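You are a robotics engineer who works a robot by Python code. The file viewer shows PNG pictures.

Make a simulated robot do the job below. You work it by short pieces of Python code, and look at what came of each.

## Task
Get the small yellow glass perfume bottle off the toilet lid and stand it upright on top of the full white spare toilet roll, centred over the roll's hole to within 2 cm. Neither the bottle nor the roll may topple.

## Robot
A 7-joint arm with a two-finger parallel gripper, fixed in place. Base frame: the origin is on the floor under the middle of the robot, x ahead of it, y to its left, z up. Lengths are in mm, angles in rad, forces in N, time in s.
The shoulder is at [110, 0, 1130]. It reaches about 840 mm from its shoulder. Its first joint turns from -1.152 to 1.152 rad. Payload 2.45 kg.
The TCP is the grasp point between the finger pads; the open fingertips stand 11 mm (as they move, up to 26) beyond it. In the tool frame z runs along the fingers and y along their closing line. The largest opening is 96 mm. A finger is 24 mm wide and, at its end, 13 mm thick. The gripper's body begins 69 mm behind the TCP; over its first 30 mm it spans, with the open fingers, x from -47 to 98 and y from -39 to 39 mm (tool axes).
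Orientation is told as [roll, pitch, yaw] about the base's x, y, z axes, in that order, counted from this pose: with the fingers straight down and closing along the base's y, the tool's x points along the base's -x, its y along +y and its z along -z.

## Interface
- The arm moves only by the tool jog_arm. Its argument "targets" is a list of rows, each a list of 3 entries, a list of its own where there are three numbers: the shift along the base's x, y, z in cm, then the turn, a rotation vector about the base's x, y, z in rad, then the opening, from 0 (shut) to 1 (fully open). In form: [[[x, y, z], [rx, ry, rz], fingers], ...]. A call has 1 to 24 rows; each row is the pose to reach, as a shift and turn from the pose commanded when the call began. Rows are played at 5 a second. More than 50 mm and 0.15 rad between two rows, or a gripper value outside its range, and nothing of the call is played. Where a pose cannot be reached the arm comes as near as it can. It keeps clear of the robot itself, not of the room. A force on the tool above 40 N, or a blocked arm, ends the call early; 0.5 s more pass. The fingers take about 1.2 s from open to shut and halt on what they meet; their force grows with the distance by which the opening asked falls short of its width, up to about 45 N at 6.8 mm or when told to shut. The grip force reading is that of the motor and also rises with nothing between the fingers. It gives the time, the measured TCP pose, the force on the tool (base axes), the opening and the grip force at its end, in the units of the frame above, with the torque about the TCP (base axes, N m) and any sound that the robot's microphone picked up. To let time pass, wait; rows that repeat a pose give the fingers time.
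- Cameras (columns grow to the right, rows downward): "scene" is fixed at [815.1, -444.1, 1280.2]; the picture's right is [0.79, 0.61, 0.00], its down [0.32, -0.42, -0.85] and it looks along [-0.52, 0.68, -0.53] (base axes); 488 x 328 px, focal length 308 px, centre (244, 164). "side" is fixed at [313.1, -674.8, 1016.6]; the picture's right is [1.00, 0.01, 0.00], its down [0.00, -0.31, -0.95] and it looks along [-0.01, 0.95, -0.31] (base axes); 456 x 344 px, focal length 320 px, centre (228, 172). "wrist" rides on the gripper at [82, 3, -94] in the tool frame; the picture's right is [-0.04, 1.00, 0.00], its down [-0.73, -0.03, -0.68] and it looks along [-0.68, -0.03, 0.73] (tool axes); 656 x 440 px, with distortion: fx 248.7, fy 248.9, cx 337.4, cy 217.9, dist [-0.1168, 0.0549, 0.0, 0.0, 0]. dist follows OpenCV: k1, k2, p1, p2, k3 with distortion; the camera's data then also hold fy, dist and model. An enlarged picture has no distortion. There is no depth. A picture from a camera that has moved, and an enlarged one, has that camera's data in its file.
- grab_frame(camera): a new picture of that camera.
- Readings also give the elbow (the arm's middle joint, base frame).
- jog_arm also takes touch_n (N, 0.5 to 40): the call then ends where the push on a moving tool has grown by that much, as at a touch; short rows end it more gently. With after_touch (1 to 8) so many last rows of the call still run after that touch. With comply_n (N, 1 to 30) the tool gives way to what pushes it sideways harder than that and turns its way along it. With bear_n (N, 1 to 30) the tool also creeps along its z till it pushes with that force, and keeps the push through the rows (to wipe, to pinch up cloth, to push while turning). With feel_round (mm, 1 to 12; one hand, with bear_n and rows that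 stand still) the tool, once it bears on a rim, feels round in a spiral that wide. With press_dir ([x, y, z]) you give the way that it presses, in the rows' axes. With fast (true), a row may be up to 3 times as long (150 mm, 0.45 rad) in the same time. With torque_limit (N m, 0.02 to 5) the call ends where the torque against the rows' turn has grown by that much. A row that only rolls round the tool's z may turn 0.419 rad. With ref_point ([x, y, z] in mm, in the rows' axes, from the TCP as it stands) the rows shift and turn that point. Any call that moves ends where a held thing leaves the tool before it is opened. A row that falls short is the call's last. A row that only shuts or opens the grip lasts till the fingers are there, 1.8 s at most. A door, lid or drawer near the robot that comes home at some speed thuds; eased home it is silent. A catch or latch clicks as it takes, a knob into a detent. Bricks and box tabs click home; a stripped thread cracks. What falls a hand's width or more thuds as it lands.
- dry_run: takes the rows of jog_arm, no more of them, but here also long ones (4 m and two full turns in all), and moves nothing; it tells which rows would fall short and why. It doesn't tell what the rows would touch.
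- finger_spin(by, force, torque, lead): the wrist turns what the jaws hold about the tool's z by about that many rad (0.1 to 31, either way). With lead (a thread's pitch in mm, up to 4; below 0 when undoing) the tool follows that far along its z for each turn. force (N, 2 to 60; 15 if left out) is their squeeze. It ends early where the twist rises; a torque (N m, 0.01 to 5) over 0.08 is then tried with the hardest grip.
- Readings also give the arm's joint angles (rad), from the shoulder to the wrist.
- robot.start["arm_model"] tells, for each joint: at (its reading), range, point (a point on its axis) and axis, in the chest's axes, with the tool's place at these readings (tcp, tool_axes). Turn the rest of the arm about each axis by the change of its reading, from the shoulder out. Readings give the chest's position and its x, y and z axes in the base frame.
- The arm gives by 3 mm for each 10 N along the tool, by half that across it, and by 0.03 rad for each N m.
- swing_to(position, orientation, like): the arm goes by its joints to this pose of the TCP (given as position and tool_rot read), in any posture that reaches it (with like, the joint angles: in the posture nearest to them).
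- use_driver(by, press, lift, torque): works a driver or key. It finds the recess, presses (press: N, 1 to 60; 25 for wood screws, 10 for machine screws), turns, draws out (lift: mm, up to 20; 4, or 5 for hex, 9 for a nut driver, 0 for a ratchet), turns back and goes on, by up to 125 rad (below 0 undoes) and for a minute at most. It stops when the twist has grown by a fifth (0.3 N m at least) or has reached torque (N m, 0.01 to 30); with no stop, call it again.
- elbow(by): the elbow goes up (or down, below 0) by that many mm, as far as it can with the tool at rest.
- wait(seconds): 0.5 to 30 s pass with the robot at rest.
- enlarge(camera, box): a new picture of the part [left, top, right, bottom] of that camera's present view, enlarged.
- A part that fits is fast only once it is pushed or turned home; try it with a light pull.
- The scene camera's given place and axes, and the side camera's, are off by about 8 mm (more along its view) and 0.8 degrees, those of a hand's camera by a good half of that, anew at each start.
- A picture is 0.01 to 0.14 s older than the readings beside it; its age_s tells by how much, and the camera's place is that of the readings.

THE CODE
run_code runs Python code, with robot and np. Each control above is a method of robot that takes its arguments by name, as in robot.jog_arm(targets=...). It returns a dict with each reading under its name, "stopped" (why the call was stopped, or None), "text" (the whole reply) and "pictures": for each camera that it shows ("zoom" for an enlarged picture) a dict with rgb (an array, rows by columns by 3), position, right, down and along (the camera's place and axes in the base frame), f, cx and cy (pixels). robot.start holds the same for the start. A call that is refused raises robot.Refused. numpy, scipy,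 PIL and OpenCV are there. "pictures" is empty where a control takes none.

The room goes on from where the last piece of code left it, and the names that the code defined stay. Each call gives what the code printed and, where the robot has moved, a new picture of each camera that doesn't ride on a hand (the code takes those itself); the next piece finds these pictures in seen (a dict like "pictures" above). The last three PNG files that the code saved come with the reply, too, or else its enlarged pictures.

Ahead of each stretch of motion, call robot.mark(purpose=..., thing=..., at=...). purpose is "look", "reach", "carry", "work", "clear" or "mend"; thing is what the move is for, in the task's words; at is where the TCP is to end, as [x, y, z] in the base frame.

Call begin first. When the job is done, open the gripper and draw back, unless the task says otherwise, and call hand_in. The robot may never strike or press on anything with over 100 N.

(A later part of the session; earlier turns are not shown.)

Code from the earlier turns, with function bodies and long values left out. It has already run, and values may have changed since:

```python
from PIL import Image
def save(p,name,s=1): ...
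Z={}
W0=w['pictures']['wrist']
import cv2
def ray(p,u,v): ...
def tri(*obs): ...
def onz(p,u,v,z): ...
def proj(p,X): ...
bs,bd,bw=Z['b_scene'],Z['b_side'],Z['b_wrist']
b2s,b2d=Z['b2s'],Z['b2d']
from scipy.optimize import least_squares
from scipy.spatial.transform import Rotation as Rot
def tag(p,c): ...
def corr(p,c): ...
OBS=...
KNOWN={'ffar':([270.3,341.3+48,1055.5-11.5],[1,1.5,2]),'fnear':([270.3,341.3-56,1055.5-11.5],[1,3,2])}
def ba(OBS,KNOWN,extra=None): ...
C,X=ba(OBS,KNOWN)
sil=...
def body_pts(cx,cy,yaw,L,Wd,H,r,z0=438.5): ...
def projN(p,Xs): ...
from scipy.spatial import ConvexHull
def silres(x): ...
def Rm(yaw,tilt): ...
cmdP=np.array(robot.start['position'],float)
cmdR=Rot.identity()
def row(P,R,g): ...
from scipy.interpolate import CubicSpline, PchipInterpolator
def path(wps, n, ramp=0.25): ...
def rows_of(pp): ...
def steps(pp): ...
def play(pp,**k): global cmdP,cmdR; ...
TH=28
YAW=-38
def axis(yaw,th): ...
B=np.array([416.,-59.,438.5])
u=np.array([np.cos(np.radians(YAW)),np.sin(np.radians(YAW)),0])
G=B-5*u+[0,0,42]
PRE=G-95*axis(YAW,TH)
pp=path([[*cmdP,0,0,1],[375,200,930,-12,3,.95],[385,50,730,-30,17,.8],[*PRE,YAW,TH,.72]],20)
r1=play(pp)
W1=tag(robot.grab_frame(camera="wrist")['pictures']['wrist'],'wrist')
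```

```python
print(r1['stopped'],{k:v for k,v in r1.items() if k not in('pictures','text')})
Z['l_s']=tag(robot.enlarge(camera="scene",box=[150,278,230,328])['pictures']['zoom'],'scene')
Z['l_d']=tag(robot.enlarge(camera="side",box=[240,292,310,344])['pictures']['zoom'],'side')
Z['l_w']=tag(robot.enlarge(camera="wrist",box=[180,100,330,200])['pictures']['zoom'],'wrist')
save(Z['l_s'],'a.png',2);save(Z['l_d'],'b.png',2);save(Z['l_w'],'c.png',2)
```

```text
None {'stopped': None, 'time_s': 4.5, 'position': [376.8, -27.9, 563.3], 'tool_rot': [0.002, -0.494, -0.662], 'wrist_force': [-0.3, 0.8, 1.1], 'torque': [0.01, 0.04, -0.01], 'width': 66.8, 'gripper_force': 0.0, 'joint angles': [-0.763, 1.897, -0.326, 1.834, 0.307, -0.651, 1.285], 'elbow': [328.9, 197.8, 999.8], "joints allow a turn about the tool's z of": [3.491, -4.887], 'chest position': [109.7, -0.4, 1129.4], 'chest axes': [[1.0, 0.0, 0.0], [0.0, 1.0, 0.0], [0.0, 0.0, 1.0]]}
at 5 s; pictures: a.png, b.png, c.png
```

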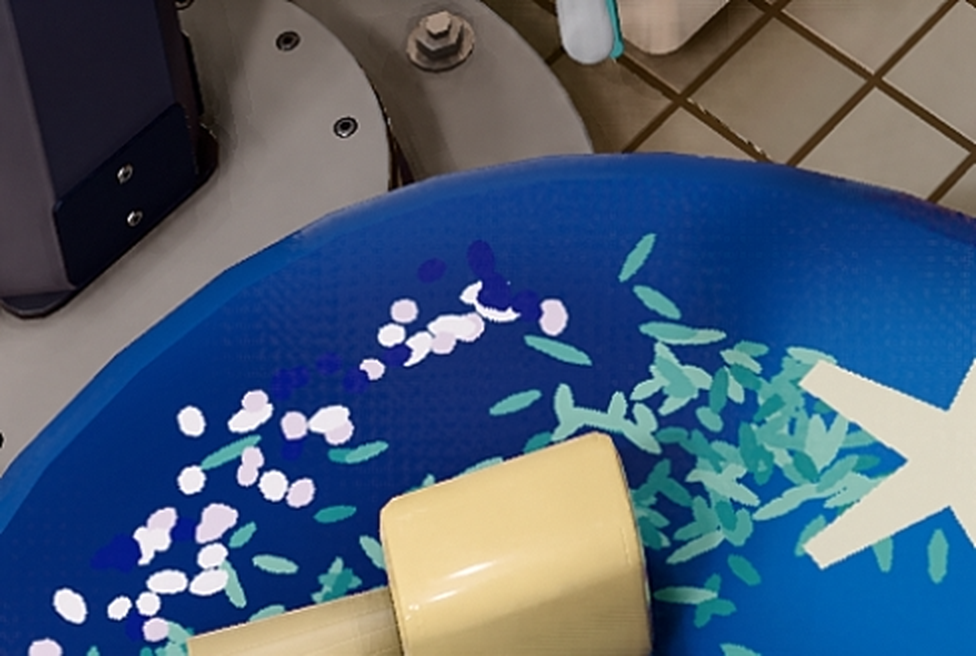

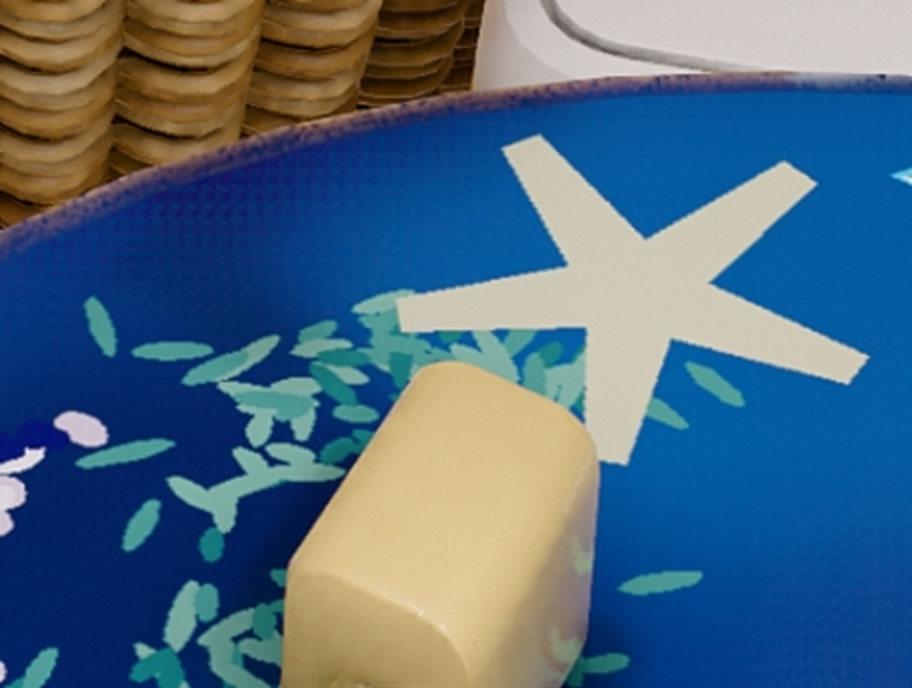

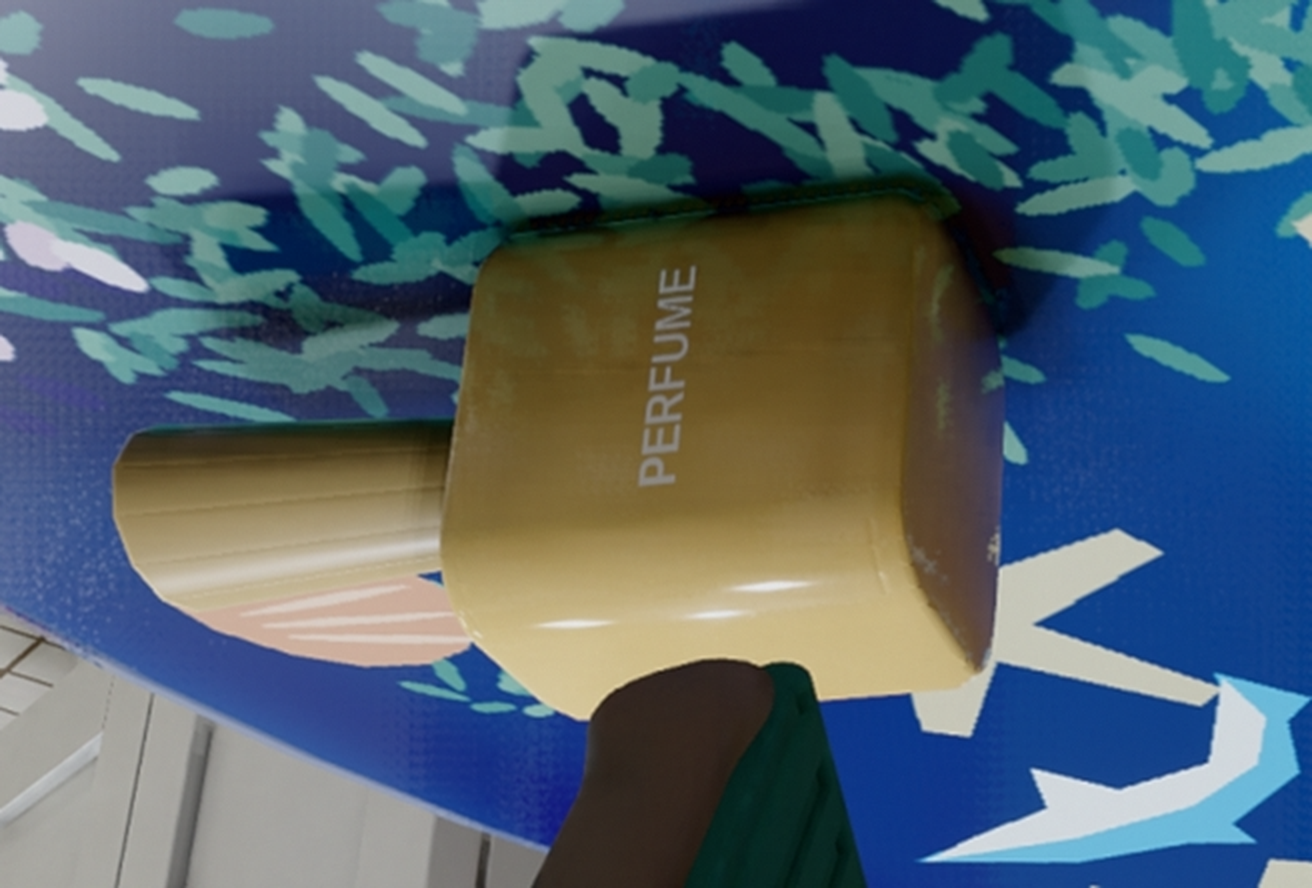

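```python
Z['st_w']=tag(robot.enlarge(camera="wrist",box=[315,62,450,152])['pictures']['zoom'],'wrist')
save(Z['st_w'],'a.png',2)
Z['g2_s']=tag(robot.enlarge(camera="scene",box=[170,222,260,282])['pictures']['zoom'],'scene')
Z['g2_d']=tag(robot.enlarge(camera="side",box=[210,220,300,288])['pictures']['zoom'],'side')
save(Z['g2_s'],'b.png',2);save(Z['g2_d'],'c.png',2)
for n in 'ABCDEF': print(n,(2*proj(corr(Z['st_w'],C),X[n])).round())
```

```text
A [984. 548.]
B [564. 755.]
C [140. 626.]
D [1043.  630.]
E [1151.  679.]
F [830. 144.]
at 5 s; pictures: a.png, b.png, c.png
```

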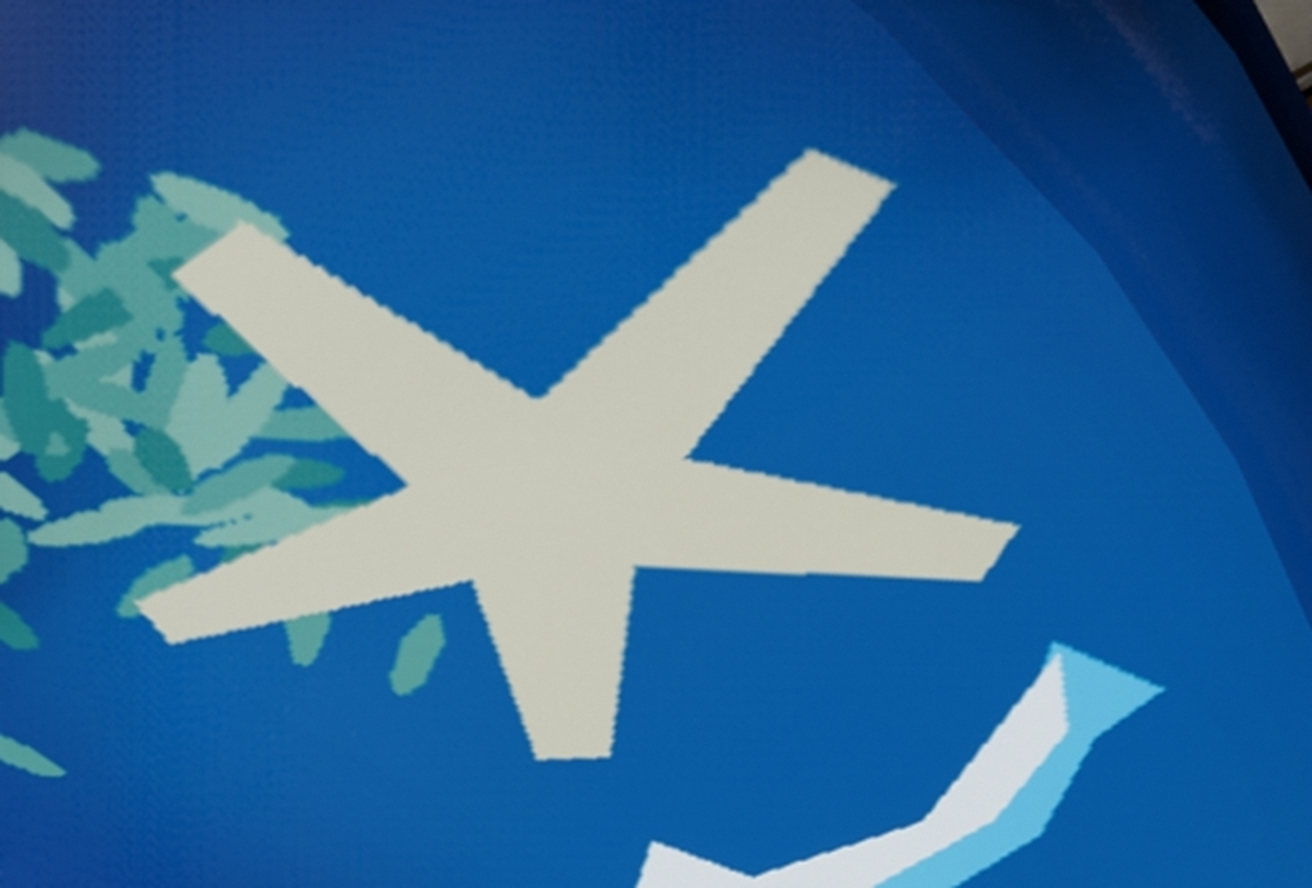

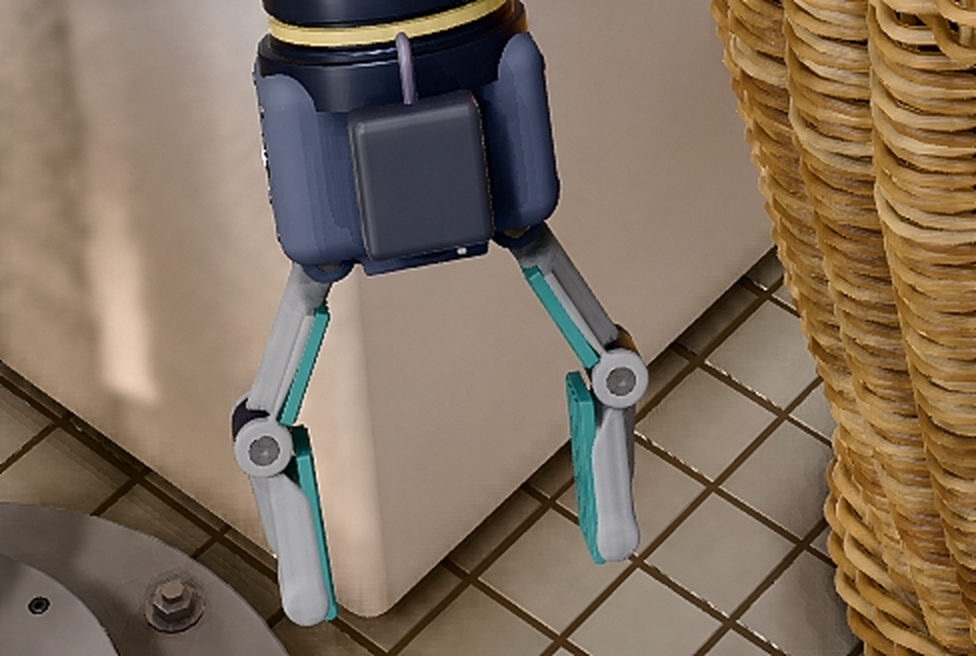

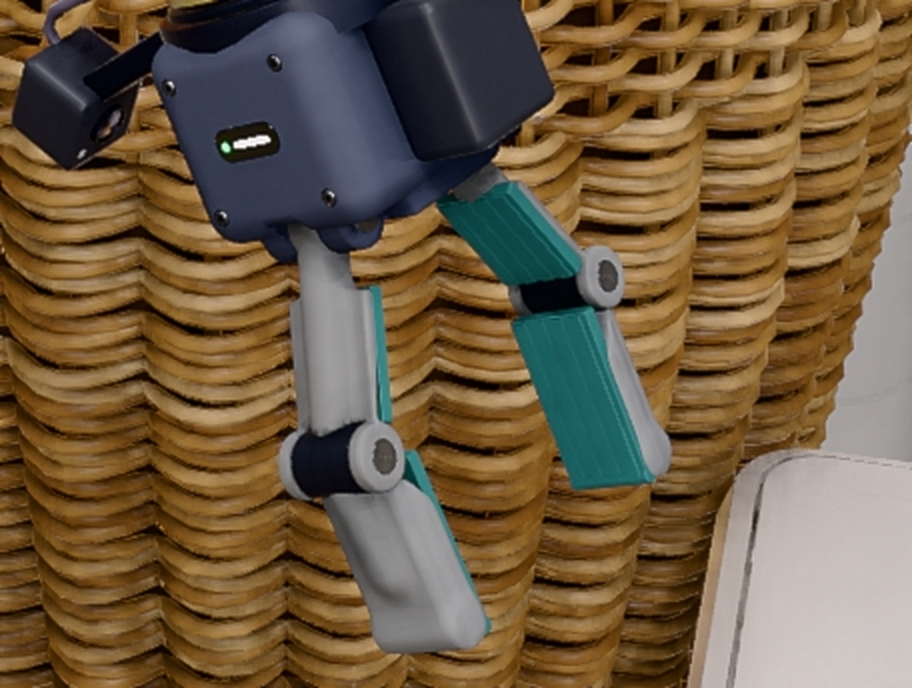

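```python
sw=Z['st_w']
for n,q in dict(A=(1001,553),B=(573,759),C=(153,623),D=(1053,642),E=(1165,689),F=(853,167)).items(): OBS[n].append((sw,q[0]/2,q[1]/2))
OBS['F'].append((Z['l_d'],522/2,141/2))
OBS['G']=[(sw,207/2,246/2),(Z['l_d'],399/2,314/2),(Z['l_s'],809/2,373/2)]
OBS['kn1']=[(Z['g2_s'],263/2,450/2),(Z['g2_d'],383/2,456/2)]
OBS['kn2']=[(Z['g2_s'],620/2,381/2),(Z['g2_d'],607/2,275/2)]
def tool_axes(r): return Rot.from_euler('xyz',r['tool_rot']).as_matrix()@np.diag([-1,1,-1])
T1=tool_axes(r1);P1=np.array(r1['position'])
def extra(Xx):
    m=((Xx['kn1']+Xx['kn2'])/2-P1)@T1
    return [m[1]/1.0,(m[0]+13)/2]
C,X=ba(OBS,KNOWN,extra)
print([((X[k]-P1)@T1).round(1) for k in('kn1','kn2')])
```

```text
A scene [ 0.2 -0. ]; A side [ 0.2 -0.1]; A wrist [ 0.5 -0.5]; A wrist [-0.1  0.1]; B scene [0.6 0.3]; B side [-0.2  0.3]; B wrist [-0.5 -0.9]; B wrist [0.3 0.2]; C scene [-0.   0.2]; C side [-0.4  0.1]; C wrist [0.1 0.1]; D scene [-1.   0.1]; D side [ 0.5 -0. ]; D wrist [-0.3  0.1]; D wrist [ 0.3 -0.1]; E scene [-0.3  0.1]; E side [-0.1 -0.4]; E wrist [0.2 0.5]; E wrist [-0.1 -0.1]; F scene [-0.  -0.4]; F wrist [0.1 1.3]; F wrist [-0.3 -0.3]; F side [-0.1 -0.2]; cap scene [-0.1  0.2]; cap side [ 0.3 -0.3]; cap wrist [-0.  -0.3]; hole scene [0.2 0.3]; hole side [-1.7  0.9]; hole wrist [-0.   0.7]; flapb scene [-0.1  0.3]; flapb side [ 0.7 -0.7]; flapb wrist [ 0.  -0.4]; flapt scene [ 0.2 -0.9]; flapt side [0.8 0.2]; flapt wrist [-0.1 -0.4]; ffar scene [-0.5  0.2]; ffar side [ 0.2 -0.1]; fnear scene [-0.   0.2]; fnear side [ 0.  -0.1]; G wrist [0. 0.]; G side [-0.   0.4]; G scene [ 0.  -0.4]; kn1 scene [ 0.3 -0. ]; kn1 side [-0.1  0. ]; kn2 scene [ 0.3 -0.1]; kn2 side [-0.1  0.1]; 
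[[-1.713  0.493  5.265 -0.    -0.003 -0.005]
 [ 0.452 -0.715  1.812 -0.008 -0.009  0.004]
 [ 0.362 -0.877  0.858 -0.004  0.002  0.001]]
A [487.3 -10.5 440.3] [1.9 1.6 1.7]
B [487.4 -61.7 440.2] [1.9 1.7 1.7]
C [437.6 -83.3 440.1] [1.8 1.7 1.7]
D [505.  -11.5 439.9] [1.9 1.6 1.7]
E [520.5  -4.7 440.4] [2.  1.6 1.7]
F [434.2  -2.1 440.4] [1.8 1.5 1.8]
cap [416.5 -56.3 536.4] [1.7 1.5 1.7]
hole [497.8 586.1 805.9] [1.6 2.1 1.9]
flapb [490.1 461.6 715.9] [1.6 1.7 1.8]
flapt [491.  462.2 808.9] [1.4 1.6 1.7]
ffar [ 270.4  390.  1044.5] [0.8 1.3 1.4]
fnear [ 270.2  285.8 1044.6] [0.8 1.9 1.3]
G [405.1 -48.3 440.1] [1.7 1.6 1.8]
kn1 [347.  -64.5 593.7] [1.4 1.6 1.9]
kn2 [404.3   8.9 593.7] [1.4 1.5 1.8]
[array([-13.5, -47.1, -27.3]), array([-13.6,  45.9, -27.1])]
at 5 s; pictures: none, as the robot has not moved
```

```python
ZL=440.2
def shape(L,Wd,H,rc,re):
    a=np.linspace(0,2*np.pi,48,endpoint=False)+.01;pts=[]
    for b in np.linspace(-np.pi/2,np.pi/2,10):
        rr=rc-re+re*np.cos(b)
        pts.append(np.c_[np.sign(np.cos(a))*(L/2-rc)+rr*np.cos(a),np.sign(np.sin(a))*(Wd/2-rc)+rr*np.sin(a),np.full(48,H/2+np.sign(b)*(H/2-re)+re*np.sin(b))])
    return np.vstack(pts)
def capshape(H,Ht,r0,r1_):
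    a=np.linspace(0,2*np.pi,36,endpoint=False)
    return np.vstack([np.c_[r0*np.cos(a),r0*np.sin(a),np.full(36,H)],np.c_[r1_*np.cos(a),r1_*np.sin(a),np.full(36,Ht)]])
def lieR(az):
    b=np.array([np.cos(az),np.sin(az),0]);x=np.array([0,0,1.]);return np.stack([x,np.cross(b,x),b],1)
stand=[(corr(b2s,C),sil['s'][1]),(corr(b2d,C),sil['d'][1]),(corr(bw,C),sil['w'][1])]
lie=[(corr(Z['l_s'],C),np.array([(380,515),(392,497),(490,465),(598,433),(615,445),(632,500),(648,580),(652,640),(390,580),(401,650)])/2),
(corr(Z['l_d'],C),np.array([(287,570),(350,470),(418,372),(450,362),(480,369),(560,405),(592,435),(599,470),(592,580),(586,640),(565,680),(282,670)])/2),
(corr(Z['l_w'],C),np.array([(480,268),(500,245),(700,218),(895,195),(930,210),(975,270),(1000,335),(1001,500),(995,640),(980,676),(940,690),(825,699),(580,719),(545,700),(480,640),(445,580),(441,540),(458,400)])/2)]
liecap=[(corr(Z['l_w'],C),np.array([(113,470),(135,431),(280,424),(440,419),(115,520),(135,570),(175,604),(205,610),(410,576)])/2),(corr(Z['l_s'],C),np.array([(190,637),(290,611),(380,588)])/2)]
stcap=[(corr(b2s,C),np.array([(333,120),(345,85),(395,69),(440,85),(454,120),(450,220),(345,210),(400,316)])/2),(corr(b2d,C),np.array([(330,100),(385,68),(452,110),(337,220),(435,260),(385,337)])/2)]
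def sres(views,Xs):
    r=[]
    for p,pts in views:
        h=ConvexHull(projN(p,Xs));dist=np.linalg.norm(Xs.mean(0)-p['position'])
        r+=list((pts@h.equations[:,:2].T+h.equations[:,2]).max(1)/p['f']*dist)
    return r
def f(x):
    L,Wd,H,rc,re,Ht,r0,r1_,sx,sy,syaw,lx,ly,laz=x
    b=shape(L,Wd,H,rc,re);c=capshape(H,Ht,r0,r1_)
    Rs=Rot.from_euler('z',syaw).as_matrix();Rl=lieR(laz);ts=[sx,sy,ZL];tl=[lx,ly,ZL+L/2]
    return np.array(sres(stand,b@Rs.T+ts)+sres(stcap,c@Rs.T+ts)+sres(lie,b@Rl.T+tl)+sres(liecap,c@Rl.T+tl))
s=least_squares(f,[52,33,54,8,3,96,8,11,416,-57,-.66,410,-110,-2.0],diff_step=1e-5)
print(s.x.round(2),np.degrees(s.x[[10,13]]));print(f(s.x).round(1))
SH=s.x.copy()
```

```text
[  49.33   33.29   51.82    7.2     1.45   96.76    7.58   10.96  416.79  -56.69   -0.65  414.22 -116.54   -2.13] [ -37.51688047 -122.32134499]
[ 0.2 -0.6 -0.7 -0.3  0.2  0.1  0.2 -0.3  0.6  0.5  0.4  0.6  0.7 -0.2  0.3  1.2  1.3  0.4 -1.1 -0.6 -1.3 -0.1  0.5  0.8  0.9  1.1  0.2  0.1  0.6  0.7 -0.2
  0.7  0.9 -1.6 -1.2 -0.  -0.6  1.1 -1.   1.3  0.7  0.3 -1.1 -0.5 -0.4  1.   0.1  0.1 -0.1  0.3  0.2 -0.4  0.6 -0.4 -0.8  0.3  0.2 -0.2  0.9  0.1  0.3 -0.3
  0.1  0.8  0.9  0.2  1.2  1.8 -0.8 -0.  -0.2 -0.4  0.5  0.5 -0.  -0.   0.1  0.2  0.6 -0.9  0.   0.1  0.7  0.8 -0.5  1.2  0.6  0.   0.  -0.9  0.1  0.  -0.1
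 -0.1 -0.2 -0.4 -0.   0.4  0.3  0.6  0.4  0.6  0.1 -0.  -0.8 -0.7 -0.4 -0.2 -0.6 -0.3]
at 5 s; pictures: none, as the robot has not moved
```

```python
ld,lw,ls=corr(Z['l_d'],C),corr(Z['l_w'],C),corr(Z['l_s'],C)
for p,a,b_,z in ((ld,(292,562),(412,380),486),(ls,(392,497),(598,433),488),(lw,(500,245),(895,195),442),(lw,(580,719),(940,690),488)):
    A_,B_=onz(p,a[0]/2,a[1]/2,z),onz(p,b_[0]/2,b_[1]/2,z);print(A_,B_,np.degrees(np.arctan2(*(A_-B_)[1::-1])).round(1))
print('towel on cabinet',tri((corr(W0,C),77,177),(corr(W1,C),262,250)),tri((corr(W0,C),116,214),(corr(W1,C),288,253)))
AZ=-122.3;bdir=np.array([np.cos(np.radians(AZ)),np.sin(np.radians(AZ)),0])
BL=np.array([414.2,-116.5,ZL+24.7])
PH=35;Y2=AZ+180
G2=BL+34*bdir+[0,0,11.8];PRE2=G2-85*axis(Y2,PH)
print(G2,PRE2)
HOLE=X['hole']
for py in (236,220,205):
    rows=[row([372,-110,575],Rm(10,31),.7),row(PRE2,Rm(Y2,PH),.7),row(G2,Rm(Y2,PH),.7),row(G2+[0,0,80],Rm(Y2,PH),.7),
      row([410,0,760],Rm(Y2+(py-Y2)*.33,PH-30),.7),row([440,250,900],Rm(Y2+(py-Y2)*.66,PH-60),.7),row([490,575,890],Rm(py,PH-90),.7),row([490,578,838],Rm(py,PH-90),.7)]
    print(py,robot.dry_run(targets=rows)['text'])
```

```text
[ 374.8 -150.8  486. ] [ 398.3 -112.5  486. ] -121.5
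[ 375.6 -150.6  488. ] [ 400.9 -111.5  488. ] -122.9
[ 375.1 -151.7  442. ] [ 399.6 -111.4  442. ] -121.3
[ 398.9 -166.8  488. ] [ 423.  -129.2  488. ] -122.7
towel on cabinet (array([ 604.3, -494. ,  490.9]), [32.8, 32.8]) (array([ 778.2, -555.9,  457.2]), [1.4, 1.4])
[ 396.03202012 -145.23890233  476.7       ] [ 369.98020723 -186.44879529  546.32792376]
236 would fall short: row 3 (row 3: joint 2 at its end (1 is at the shoulder); short by 10.0 mm and 0.0 rad; another posture of the arm reaches the last pose)
220 would fall short: row 3, 6, 7, 8 (row 3: joint 2 at its end (1 is at the shoulder); short by 10.0 mm and 0.0 rad; another posture of the arm reaches the last pose)
205 would fall short: row 3 (row 3: joint 2 at its end (1 is at the shoulder); short by 10.0 mm and 0.0 rad; another posture of the arm reaches the last pose)
at 5 s; pictures: scene, side
```

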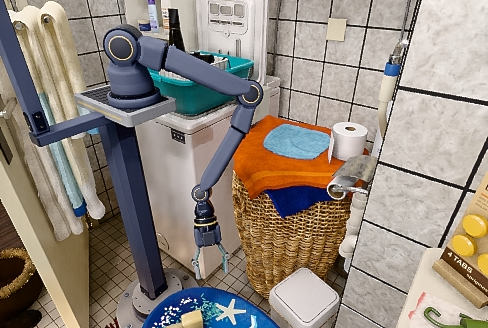

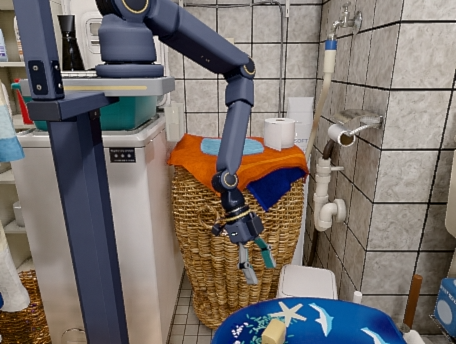

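```python
AM=robot.start['arm_model'];CH=np.array(robot.start['chest position'])
q0=np.array(AM['at']);PT=np.array(AM['point']);AX=np.array(AM['axis']);RG=np.array(AM['range'])
def fk(q):
    R=np.eye(3);t=np.zeros(3);pts=[]
    for i in range(7):
        pts.append(R@PT[i]+t+CH)
        Ri=Rot.from_rotvec(AX[i]/np.linalg.norm(AX[i])*(q[i]-q0[i])).as_matrix()
        t=t+R@(PT[i]-Ri@PT[i]);R=R@Ri
    return R@np.array(AM['tcp'])+t+CH,R@np.array(AM['tool_axes']).T,np.array(pts)
q1=np.array(r1['joint angles']);print(fk(q1)[0],fk(q1)[2][3])
D=np.diag([-1,1,-1])
def ik(P,R,qs,wq=0.02):
    def e(q):
        p,T,_=fk(q);return np.r_[(p-P),200*Rot.from_matrix(T@(R.as_matrix()@D).T).as_rotvec(),wq*(q-qs)*10]
    s=least_squares(e,np.clip(qs,RG[:,0]+1e-3,RG[:,1]-1e-3),bounds=(RG[:,0],RG[:,1]));r=e(s.x)
    return s.x,round(np.linalg.norm(r[:3]),1),round(np.linalg.norm(r[3:6])/200,3)
for ph in (20,25,28,30,35,40):
    q,e1,e2=ik(G2,Rm(Y2,ph),q1+[0.6,0,0,-.5,0,0,-2]);print(ph,q.round(2),e1,e2,fk(q)[2][3].round(),fk(q)[2][5].round())
for ph in (22,25,28,30,32):
    rows=[row([372,-110,575],Rm(10,(28+ph)/2),.7),row(G2-85*axis(Y2,ph),Rm(Y2,ph),.7),row(G2-40*axis(Y2,ph),Rm(Y2,ph),.7),row(G2,Rm(Y2,ph),.7),row(G2-[0,0,5],Rm(Y2,ph),.7)]
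    print(ph,robot.dry_run(targets=rows)['text'])
```

```text
[377.72923037 -27.05153747 562.23720604] [ 330.46118911  198.40309886 1001.14134196]
20 [ 0.3   2.06 -0.45  1.13 -1.22 -0.75  0.14] 0.0 0.0 [367. -93. 956.] [ 356. -208.  680.]
25 [ 0.44  2.06 -0.38  1.08 -1.35 -0.76  0.1 ] 0.0 0.0 [ 353. -124.  955.] [ 347. -223.  673.]
28 [ 0.54  2.06 -0.3   1.04 -1.48 -0.75  0.1 ] 0.0 0.0 [ 339. -147.  955.] [ 342. -231.  668.]
30 [ 0.63  2.06 -0.22  1.01 -1.61 -0.72  0.11] 0.0 0.0 [ 326. -165.  954.] [ 338. -237.  664.]
35 [ 0.84  2.06 -0.    0.98 -1.98 -0.63  0.16] 4.6 0.016 [ 291. -203.  954.] [ 330. -247.  660.]
40 [ 0.87  2.06 -0.    0.98 -1.98 -0.69  0.14] 12.3 0.045 [ 284. -209.  954.] [ 322. -254.  660.]
22 every row is in reach
25 every row is in reach
28 every row is in reach
30 every row is in reach
32 would fall short: row 5 (row 5: joint 2 at its end (1 is at the shoulder); short by 6.0 mm and 0.0 rad; no clear posture reaches the last pose from here; it does with the tool turned by [-0.244, -0.035, -0.105] rad about the base axes)
at 5 s; pictures: scene, side
```

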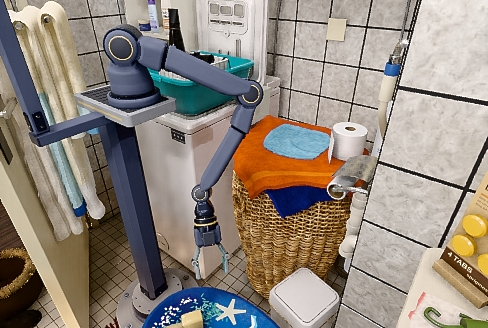

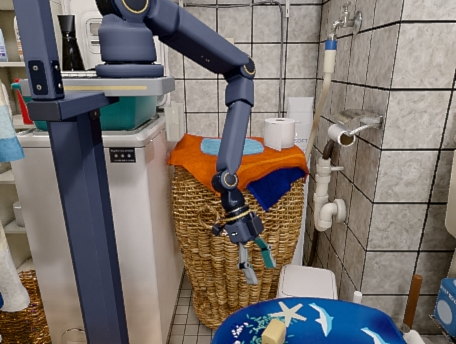

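```python
PH=28
PRE2=G2-80*axis(Y2,PH)
def prof(n,ramp):
    t=(np.arange(n)+.5)/n;v=np.sin(np.minimum(1,np.minimum(t,1-t)/ramp)*np.pi/2);return np.cumsum(v)/v.sum()
def spl(wps,s):
    wps=np.array(wps,float);d=np.r_[0,np.cumsum(np.linalg.norm(np.diff(wps,axis=0),axis=1))]
    return CubicSpline(d,wps,bc_type='natural')(s*d[-1])
def carry(P0,R0,P1_,R1_,n=24,ramp=.16):
    s=prof(n,ramp)
    Ps=spl([P0,[420,-50,670],[445,140,810],[465,370,895],P1_],s)
    rv=(R1_*R0.inv()).as_rotvec()
    return Ps,[Rot.from_rotvec(rv*k)*R0 for k in s],rv
LIFT=G2+[0,0,70]
qg=ik(G2,Rm(Y2,PH),q1+[0.6,0,0,-.5,0,0,-2])[0]
for py in (230,215,200,190):
    R1_=Rm(py,PH-90);Pend=np.array([*HOLE[:2],HOLE[2]+34+40])-12*np.array([np.cos(np.radians(py-180)),np.sin(np.radians(py-180)),0])
    Ps,Rs,rv=carry(LIFT,Rm(Y2,PH),Pend,R1_)
    print(py,rv.round(2),np.linalg.norm(rv).round(2),np.linalg.norm(np.diff(Ps,axis=0),axis=1).max().round(1),max((b*a.inv()).magnitude() for a,b in zip(Rs,Rs[1:])))
    q=qg
    for i,(P_,R_) in enumerate(zip(Ps,Rs)):
        q,e1,e2=ik(P_,R_,q)
        if i%4==3: print('  ',P_.round(),q.round(2),e1,e2,'elbow',fk(q)[2][3].round(),'wrist',fk(q)[2][5].round())
    rows=[row([372,-110,575],Rm(10,28),.7),row(PRE2,Rm(Y2,PH),.7),row(G2,Rm(Y2,PH),.7),row(LIFT,Rm(Y2,PH),.7)]+[row(Ps[i],Rs[i],.7) for i in list(range(3,21))+[23]]+[row(Pend-[0,0,45],R1_,.7)]
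    print(robot.dry_run(targets=rows)['text'])
```

```text
230 [-1.27 -1.74  2.15] 3.05 40.9 0.14339973374603132
   [412. -84. 631.] [ 0.29  1.57 -0.26  1.86 -0.97 -0.88 -0.73] 0.0 0.0 elbow [ 416. -101. 1104.] wrist [ 338. -157.  821.]
   [433.  30. 740.] [-0.15  1.31 -0.25  2.3  -0.52 -1.13 -1.31] 0.0 0.0 elbow [ 426.   40. 1187.] wrist [326. -36. 916.]
   [447. 167. 825.] [-0.65  1.06 -0.21  2.42 -0.12 -1.13 -1.67] 0.0 0.0 elbow [ 347.  174. 1263.] wrist [314.  92. 978.]
   [460. 316. 885.] [-1.09  0.93 -0.3   2.24  0.13 -0.89 -2.08] 0.0 0.0 elbow [ 243.  239. 1302.] wrist [ 315.  217. 1013.]
   [477. 472. 895.] [-1.12  1.03 -0.17  1.78  0.25 -0.69 -2.77] 0.0 0.0 elbow [ 241.  259. 1272.] wrist [ 340.  344. 1003.]
   [490. 577. 880.] [-1.12  1.23 -0.17  1.33  0.11 -0.48 -3.  ] 2.8 0.036 elbow [ 251.  279. 1211.] wrist [376. 425. 982.]
every row is in reach
215 [-1.41 -1.48  2.  ] 2.86 41.0 0.13472808994955038
   [413. -84. 631.] [ 0.26  1.56 -0.27  1.87 -0.95 -0.85 -0.7 ] 0.0 0.0 elbow [ 419.  -92. 1107.] wrist [ 342. -152.  824.]
   [433.  30. 740.] [-0.25  1.28 -0.28  2.31 -0.44 -1.05 -1.21] 0.0 0.0 elbow [ 419.   69. 1196.] wrist [331. -20. 925.]
   [448. 168. 825.] [-0.83  1.02 -0.29  2.41  0.03 -0.93 -1.54] 0.0 0.0 elbow [ 310.  208. 1275.] wrist [315. 120. 989.]
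   [460. 317. 885.] [-1.12  0.88 -0.22  2.17  0.51 -0.71 -2.29] 0.0 0.0 elbow [ 232.  237. 1313.] wrist [ 305.  255. 1024.]
   [476. 474. 895.] [-1.12  1.03 -0.08  1.73  0.66 -0.67 -3.  ] 4.7 0.059 elbow [ 239.  260. 1270.] wrist [ 321.  371. 1005.]
   [488. 579. 880.] [-1.12  1.23 -0.15  1.32  0.29 -0.47 -3.  ] 15.7 0.204 elbow [ 251.  279. 1211.] wrist [372. 428. 982.]
every row is in reach
200 [-1.52 -1.22  1.84] 2.68 41.1 0.12617259916273124
   [413. -84. 631.] [ 0.24  1.55 -0.27  1.88 -0.93 -0.83 -0.67] 0.0 0.0 elbow [ 422.  -84. 1110.] wrist [ 346. -147.  827.]
   [433.  31. 741.] [-0.33  1.25 -0.3   2.31 -0.38 -0.95 -1.11] 0.0 0.0 elbow [ 410.   94. 1205.] wrist [338.  -5. 932.]
   [448. 169. 826.] [-1.    1.   -0.39  2.36  0.11 -0.7  -1.39] 0.0 0.0 elbow [ 272.  235. 1281.] wrist [320. 147. 999.]
   [460. 319. 886.] [-1.12  0.87 -0.15  2.07  0.99 -0.61 -2.62] 0.0 0.0 elbow [ 229.  235. 1316.] wrist [ 303.  294. 1033.]
   [475. 477. 895.] [-1.12  1.05 -0.04  1.7   0.85 -0.72 -3.  ] 15.5 0.191 elbow [ 240.  263. 1265.] wrist [ 312.  381. 1000.]
   [486. 582. 880.] [-1.12  1.23 -0.13  1.34  0.48 -0.51 -3.  ] 28.8 0.369 elbow [ 250.  280. 1210.] wrist [363. 428. 977.]
would fall short: row 17, 18, 19, 20, 21, 22, 23, 24 (row 17: joint 1, 5 at its end (1 is at the shoulder); short by 10.0 mm and 1.379 rad; another posture of the arm reaches the last pose)
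190 [-1.57 -1.05  1.73] 2.56 41.2 0.1205747727290274
   [413. -83. 631.] [ 0.23  1.54 -0.28  1.89 -0.92 -0.81 -0.64] 0.0 0.0 elbow [ 423.  -80. 1111.] wrist [ 349. -144.  829.]
   [433.  31. 741.] [-0.38  1.24 -0.31  2.31 -0.36 -0.88 -1.03] 0.0 0.0 elbow [ 404.  108. 1210.] wrist [344.   4. 937.]
   [448. 170. 826.] [-1.1   1.   -0.47  2.32  0.11 -0.54 -1.27] 0.0 0.0 elbow [ 249.  249. 1281.] wrist [ 326.  164. 1005.]
   [461. 320. 886.] [-1.12  0.88 -0.12  1.98  1.32 -0.6  -2.86] 0.0 0.0 elbow [ 229.  237. 1315.] wrist [ 307.  319. 1038.]
   [475. 478. 895.] [-1.12  1.07 -0.01  1.68  0.98 -0.78 -3.  ] 22.5 0.273 elbow [ 240.  266. 1260.] wrist [303. 390. 996.]
   [486. 584. 880.] [-1.12  1.24 -0.09  1.35  0.61 -0.58 -3.  ] 37.7 0.474 elbow [ 250.  280. 1209.] wrist [352. 429. 971.]
every row is in reach
at 5 s; pictures: scene, side
```

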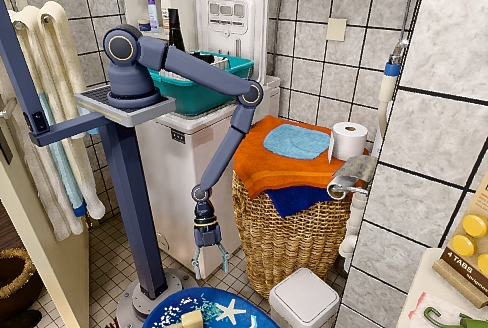

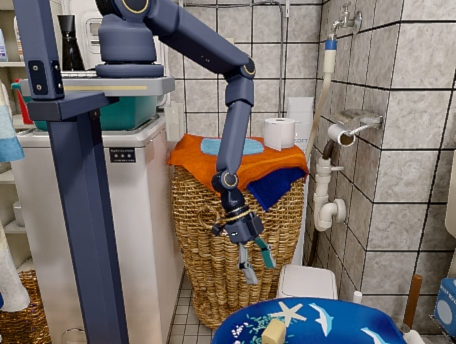

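```python
n=17;s=prof(n,.25)
Ps=spl([cmdP,[374,-105,572],PRE2],s)
pp=np.c_[Ps,YAW+(Y2-YAW)*s,np.full(n,PH),np.full(n,.7)]
print(steps(pp),Ps[:,2].round())
d=robot.dry_run(targets=rows_of(pp)+[row(G2+k*(PRE2-G2),Rm(Y2,PH),.7) for k in (.75,.5,.25,0,-.06)])['text'];print(d)
if d.startswith('every'):
    robot.mark(purpose="mend",thing="small yellow glass perfume bottle, lying on the toilet lid",at=[float(a) for a in G2])
    r2=play(pp)
    W2=tag(robot.grab_frame(camera="wrist")['pictures']['wrist'],'wrist')
    def model_lie(lx,ly,laz):
        L,Wd,H,rc,re,Ht,r0,r1_=SH[:8];Rl=lieR(laz);tl=[lx,ly,ZL+L/2]
        return shape(L,Wd,H,rc,re)@Rl.T+tl,capshape(H,Ht,r0,r1_)@Rl.T+tl
    def overlay(p,sets,name,s=2):
        im=cv2.resize(np.asarray(p['rgb']).astype(np.uint8),None,fx=s,fy=s,interpolation=cv2.INTER_CUBIC);pc=corr(p,C)
        for Xs in sets:
            uv=projN(pc,Xs);h=ConvexHull(uv);cv2.polylines(im,[np.round(uv[h.vertices]*s).astype(np.int32)],True,(255,0,0),1,cv2.LINE_AA)
        Image.fromarray(im).save(name)
    overlay(W2,model_lie(*SH[11:]),'a.png')
```

```text
(np.float64(11.1), 0.12) [565. 566. 568. 570. 571. 572. 573. 573. 571. 569. 566. 563. 559. 554. 551. 548. 547.]
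every row is in reach
time_s: 8.9
position: [375.7, -177.0, 545.3]
tool_rot: [-0.001, -0.493, 1.009]
wrist_force: [0.0, 0.0, 0.5]
torque: [0.0, 0.02, 0.0]
width: 66.8
gripper_force: 0.1
joint angles: [0.209, 2.054, -0.757, 1.349, -1.021, -1.241, 0.11]
elbow: [374.3, -74.2, 961.2]
joints allow a turn about the tool's z of: [2.967, -3.142]
chest position: [109.7, -0.4, 1129.4]
chest axes: [[1.0, 0.0, 0.0], [0.0, 1.0, 0.0], [0.0, 0.0, 1.0]]
at 9 s; pictures: scene, side, a.png
```

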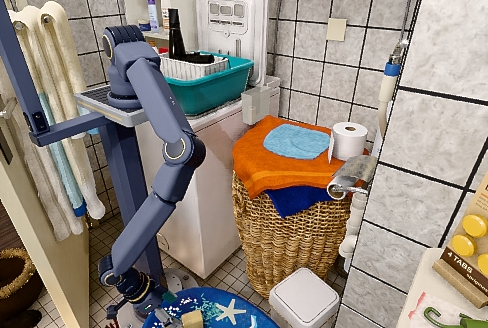

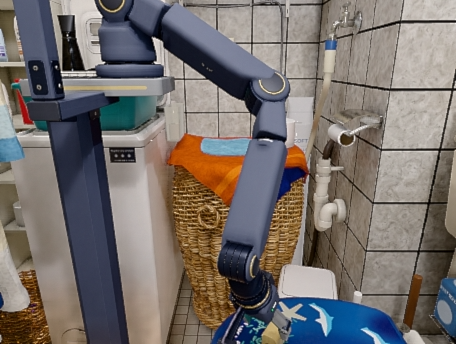

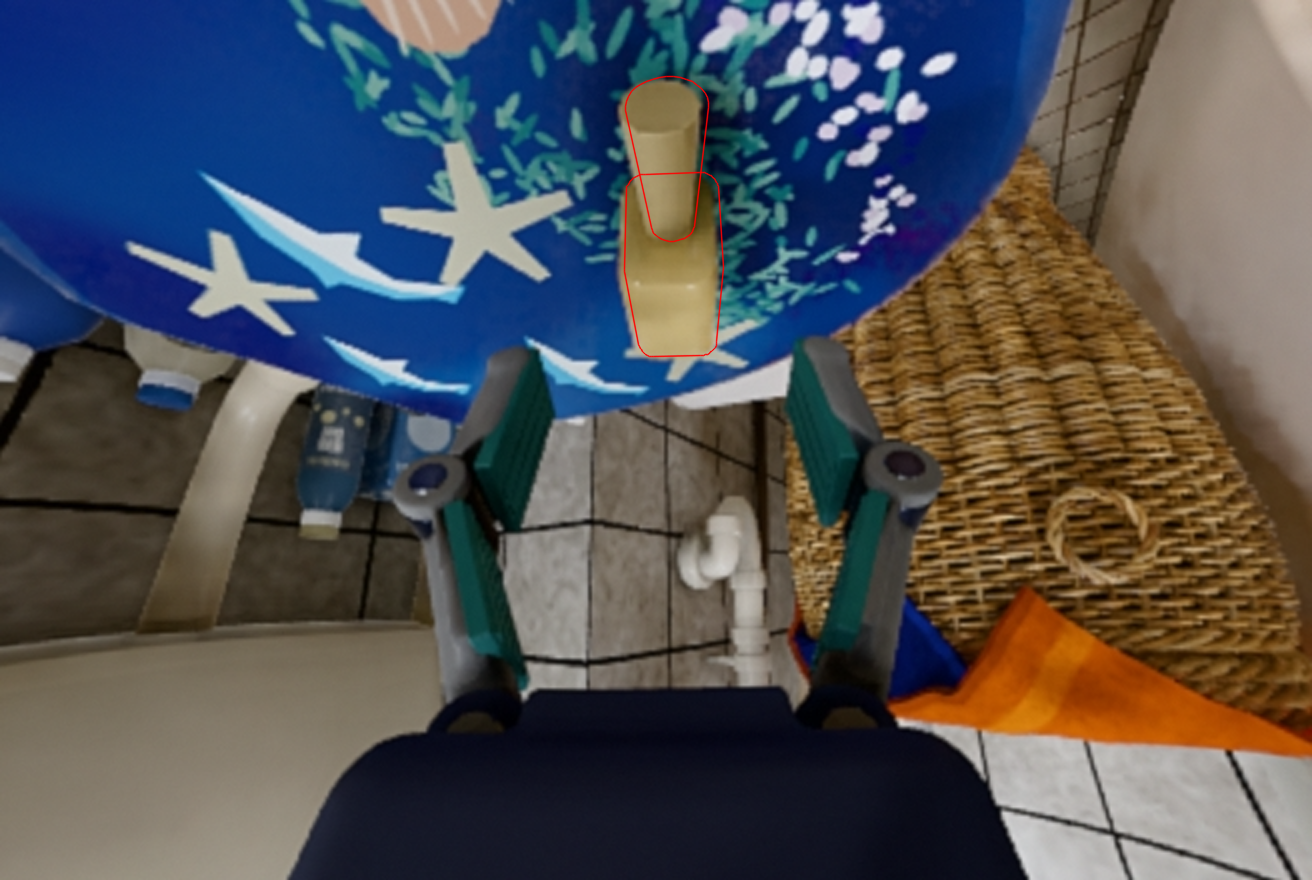

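```python
Z['w2']=tag(robot.enlarge(camera="wrist",box=[225,30,450,190])['pictures']['zoom'],'wrist')
overlay(Z['w2'],model_lie(*SH[11:]),'a.png')
T2=tool_axes(r2);P2=np.array(r2['position'])
for y in (-46.5,46.5): print(2*proj(corr(W2,C),P2+T2@[13.5,y,-27.2]))
print(2*proj(corr(W2,C),P2+T2@[13.5,0,-27.2]))
```

```text
[438.73945272 470.10881136]
[916.30825797 455.99138212]
[674.7855941  463.83320857]
at 9 s; pictures: a.png
```

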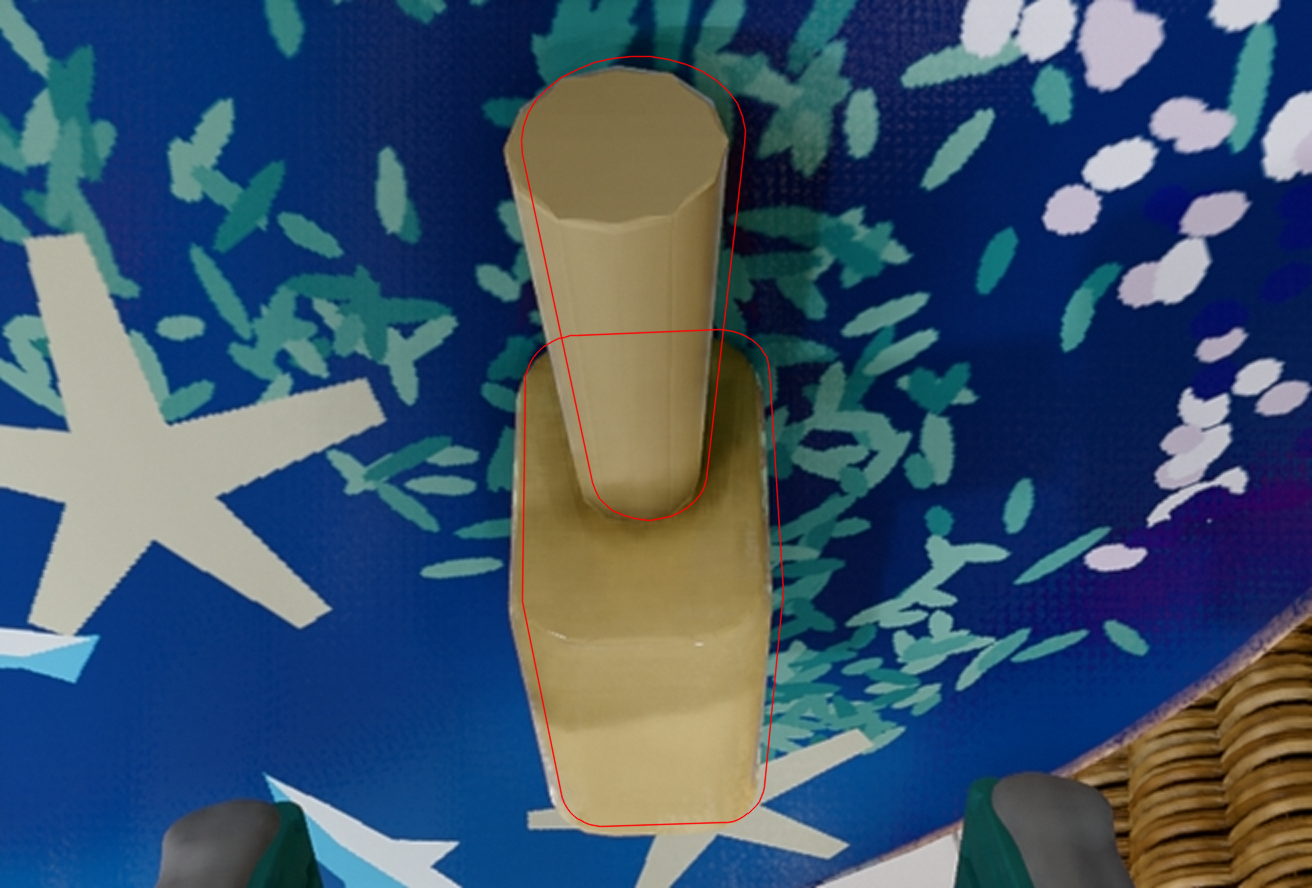

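```python
G2c=G2+[0,0,1.2]
n=6;s=prof(n,.45)
pp=np.c_[cmdP+np.outer(s,G2c-cmdP),np.full(n,Y2),np.full(n,PH),np.full(n,.7)]
pp=np.vstack([pp,[*G2c,Y2,PH,.7],[*G2c,Y2,PH,.29]])
robot.mark(purpose="mend",thing="small yellow glass perfume bottle, lying on the toilet lid",at=[float(a) for a in G2c])
r3=play(pp)
W3=tag(robot.grab_frame(camera="wrist")['pictures']['wrist'],'wrist')
overlay(W3,model_lie(*SH[11:]),'a.png')
```

```text
time_s: 12.7
position: [397.0, -145.6, 476.8]
tool_rot: [-0.003, -0.492, 1.006]
wrist_force: [-0.7, 0.0, -0.3]
mean force: [-0.08, -0.07, -0.16]
torque: [0.01, 0.0, -0.01]
width: 33.7
gripper_force: 34.9
joint angles: [0.539, 2.065, -0.302, 1.03, -1.48, -0.752, 0.101]
elbow: [338.7, -145.3, 956.1]
joints allow a turn about the tool's z of: [2.793, -2.967]
chest position: [109.7, -0.4, 1129.4]
chest axes: [[1.0, 0.0, 0.0], [0.0, 1.0, 0.0], [0.0, 0.0, 1.0]]
at 13 s; pictures: scene, side, a.png
```

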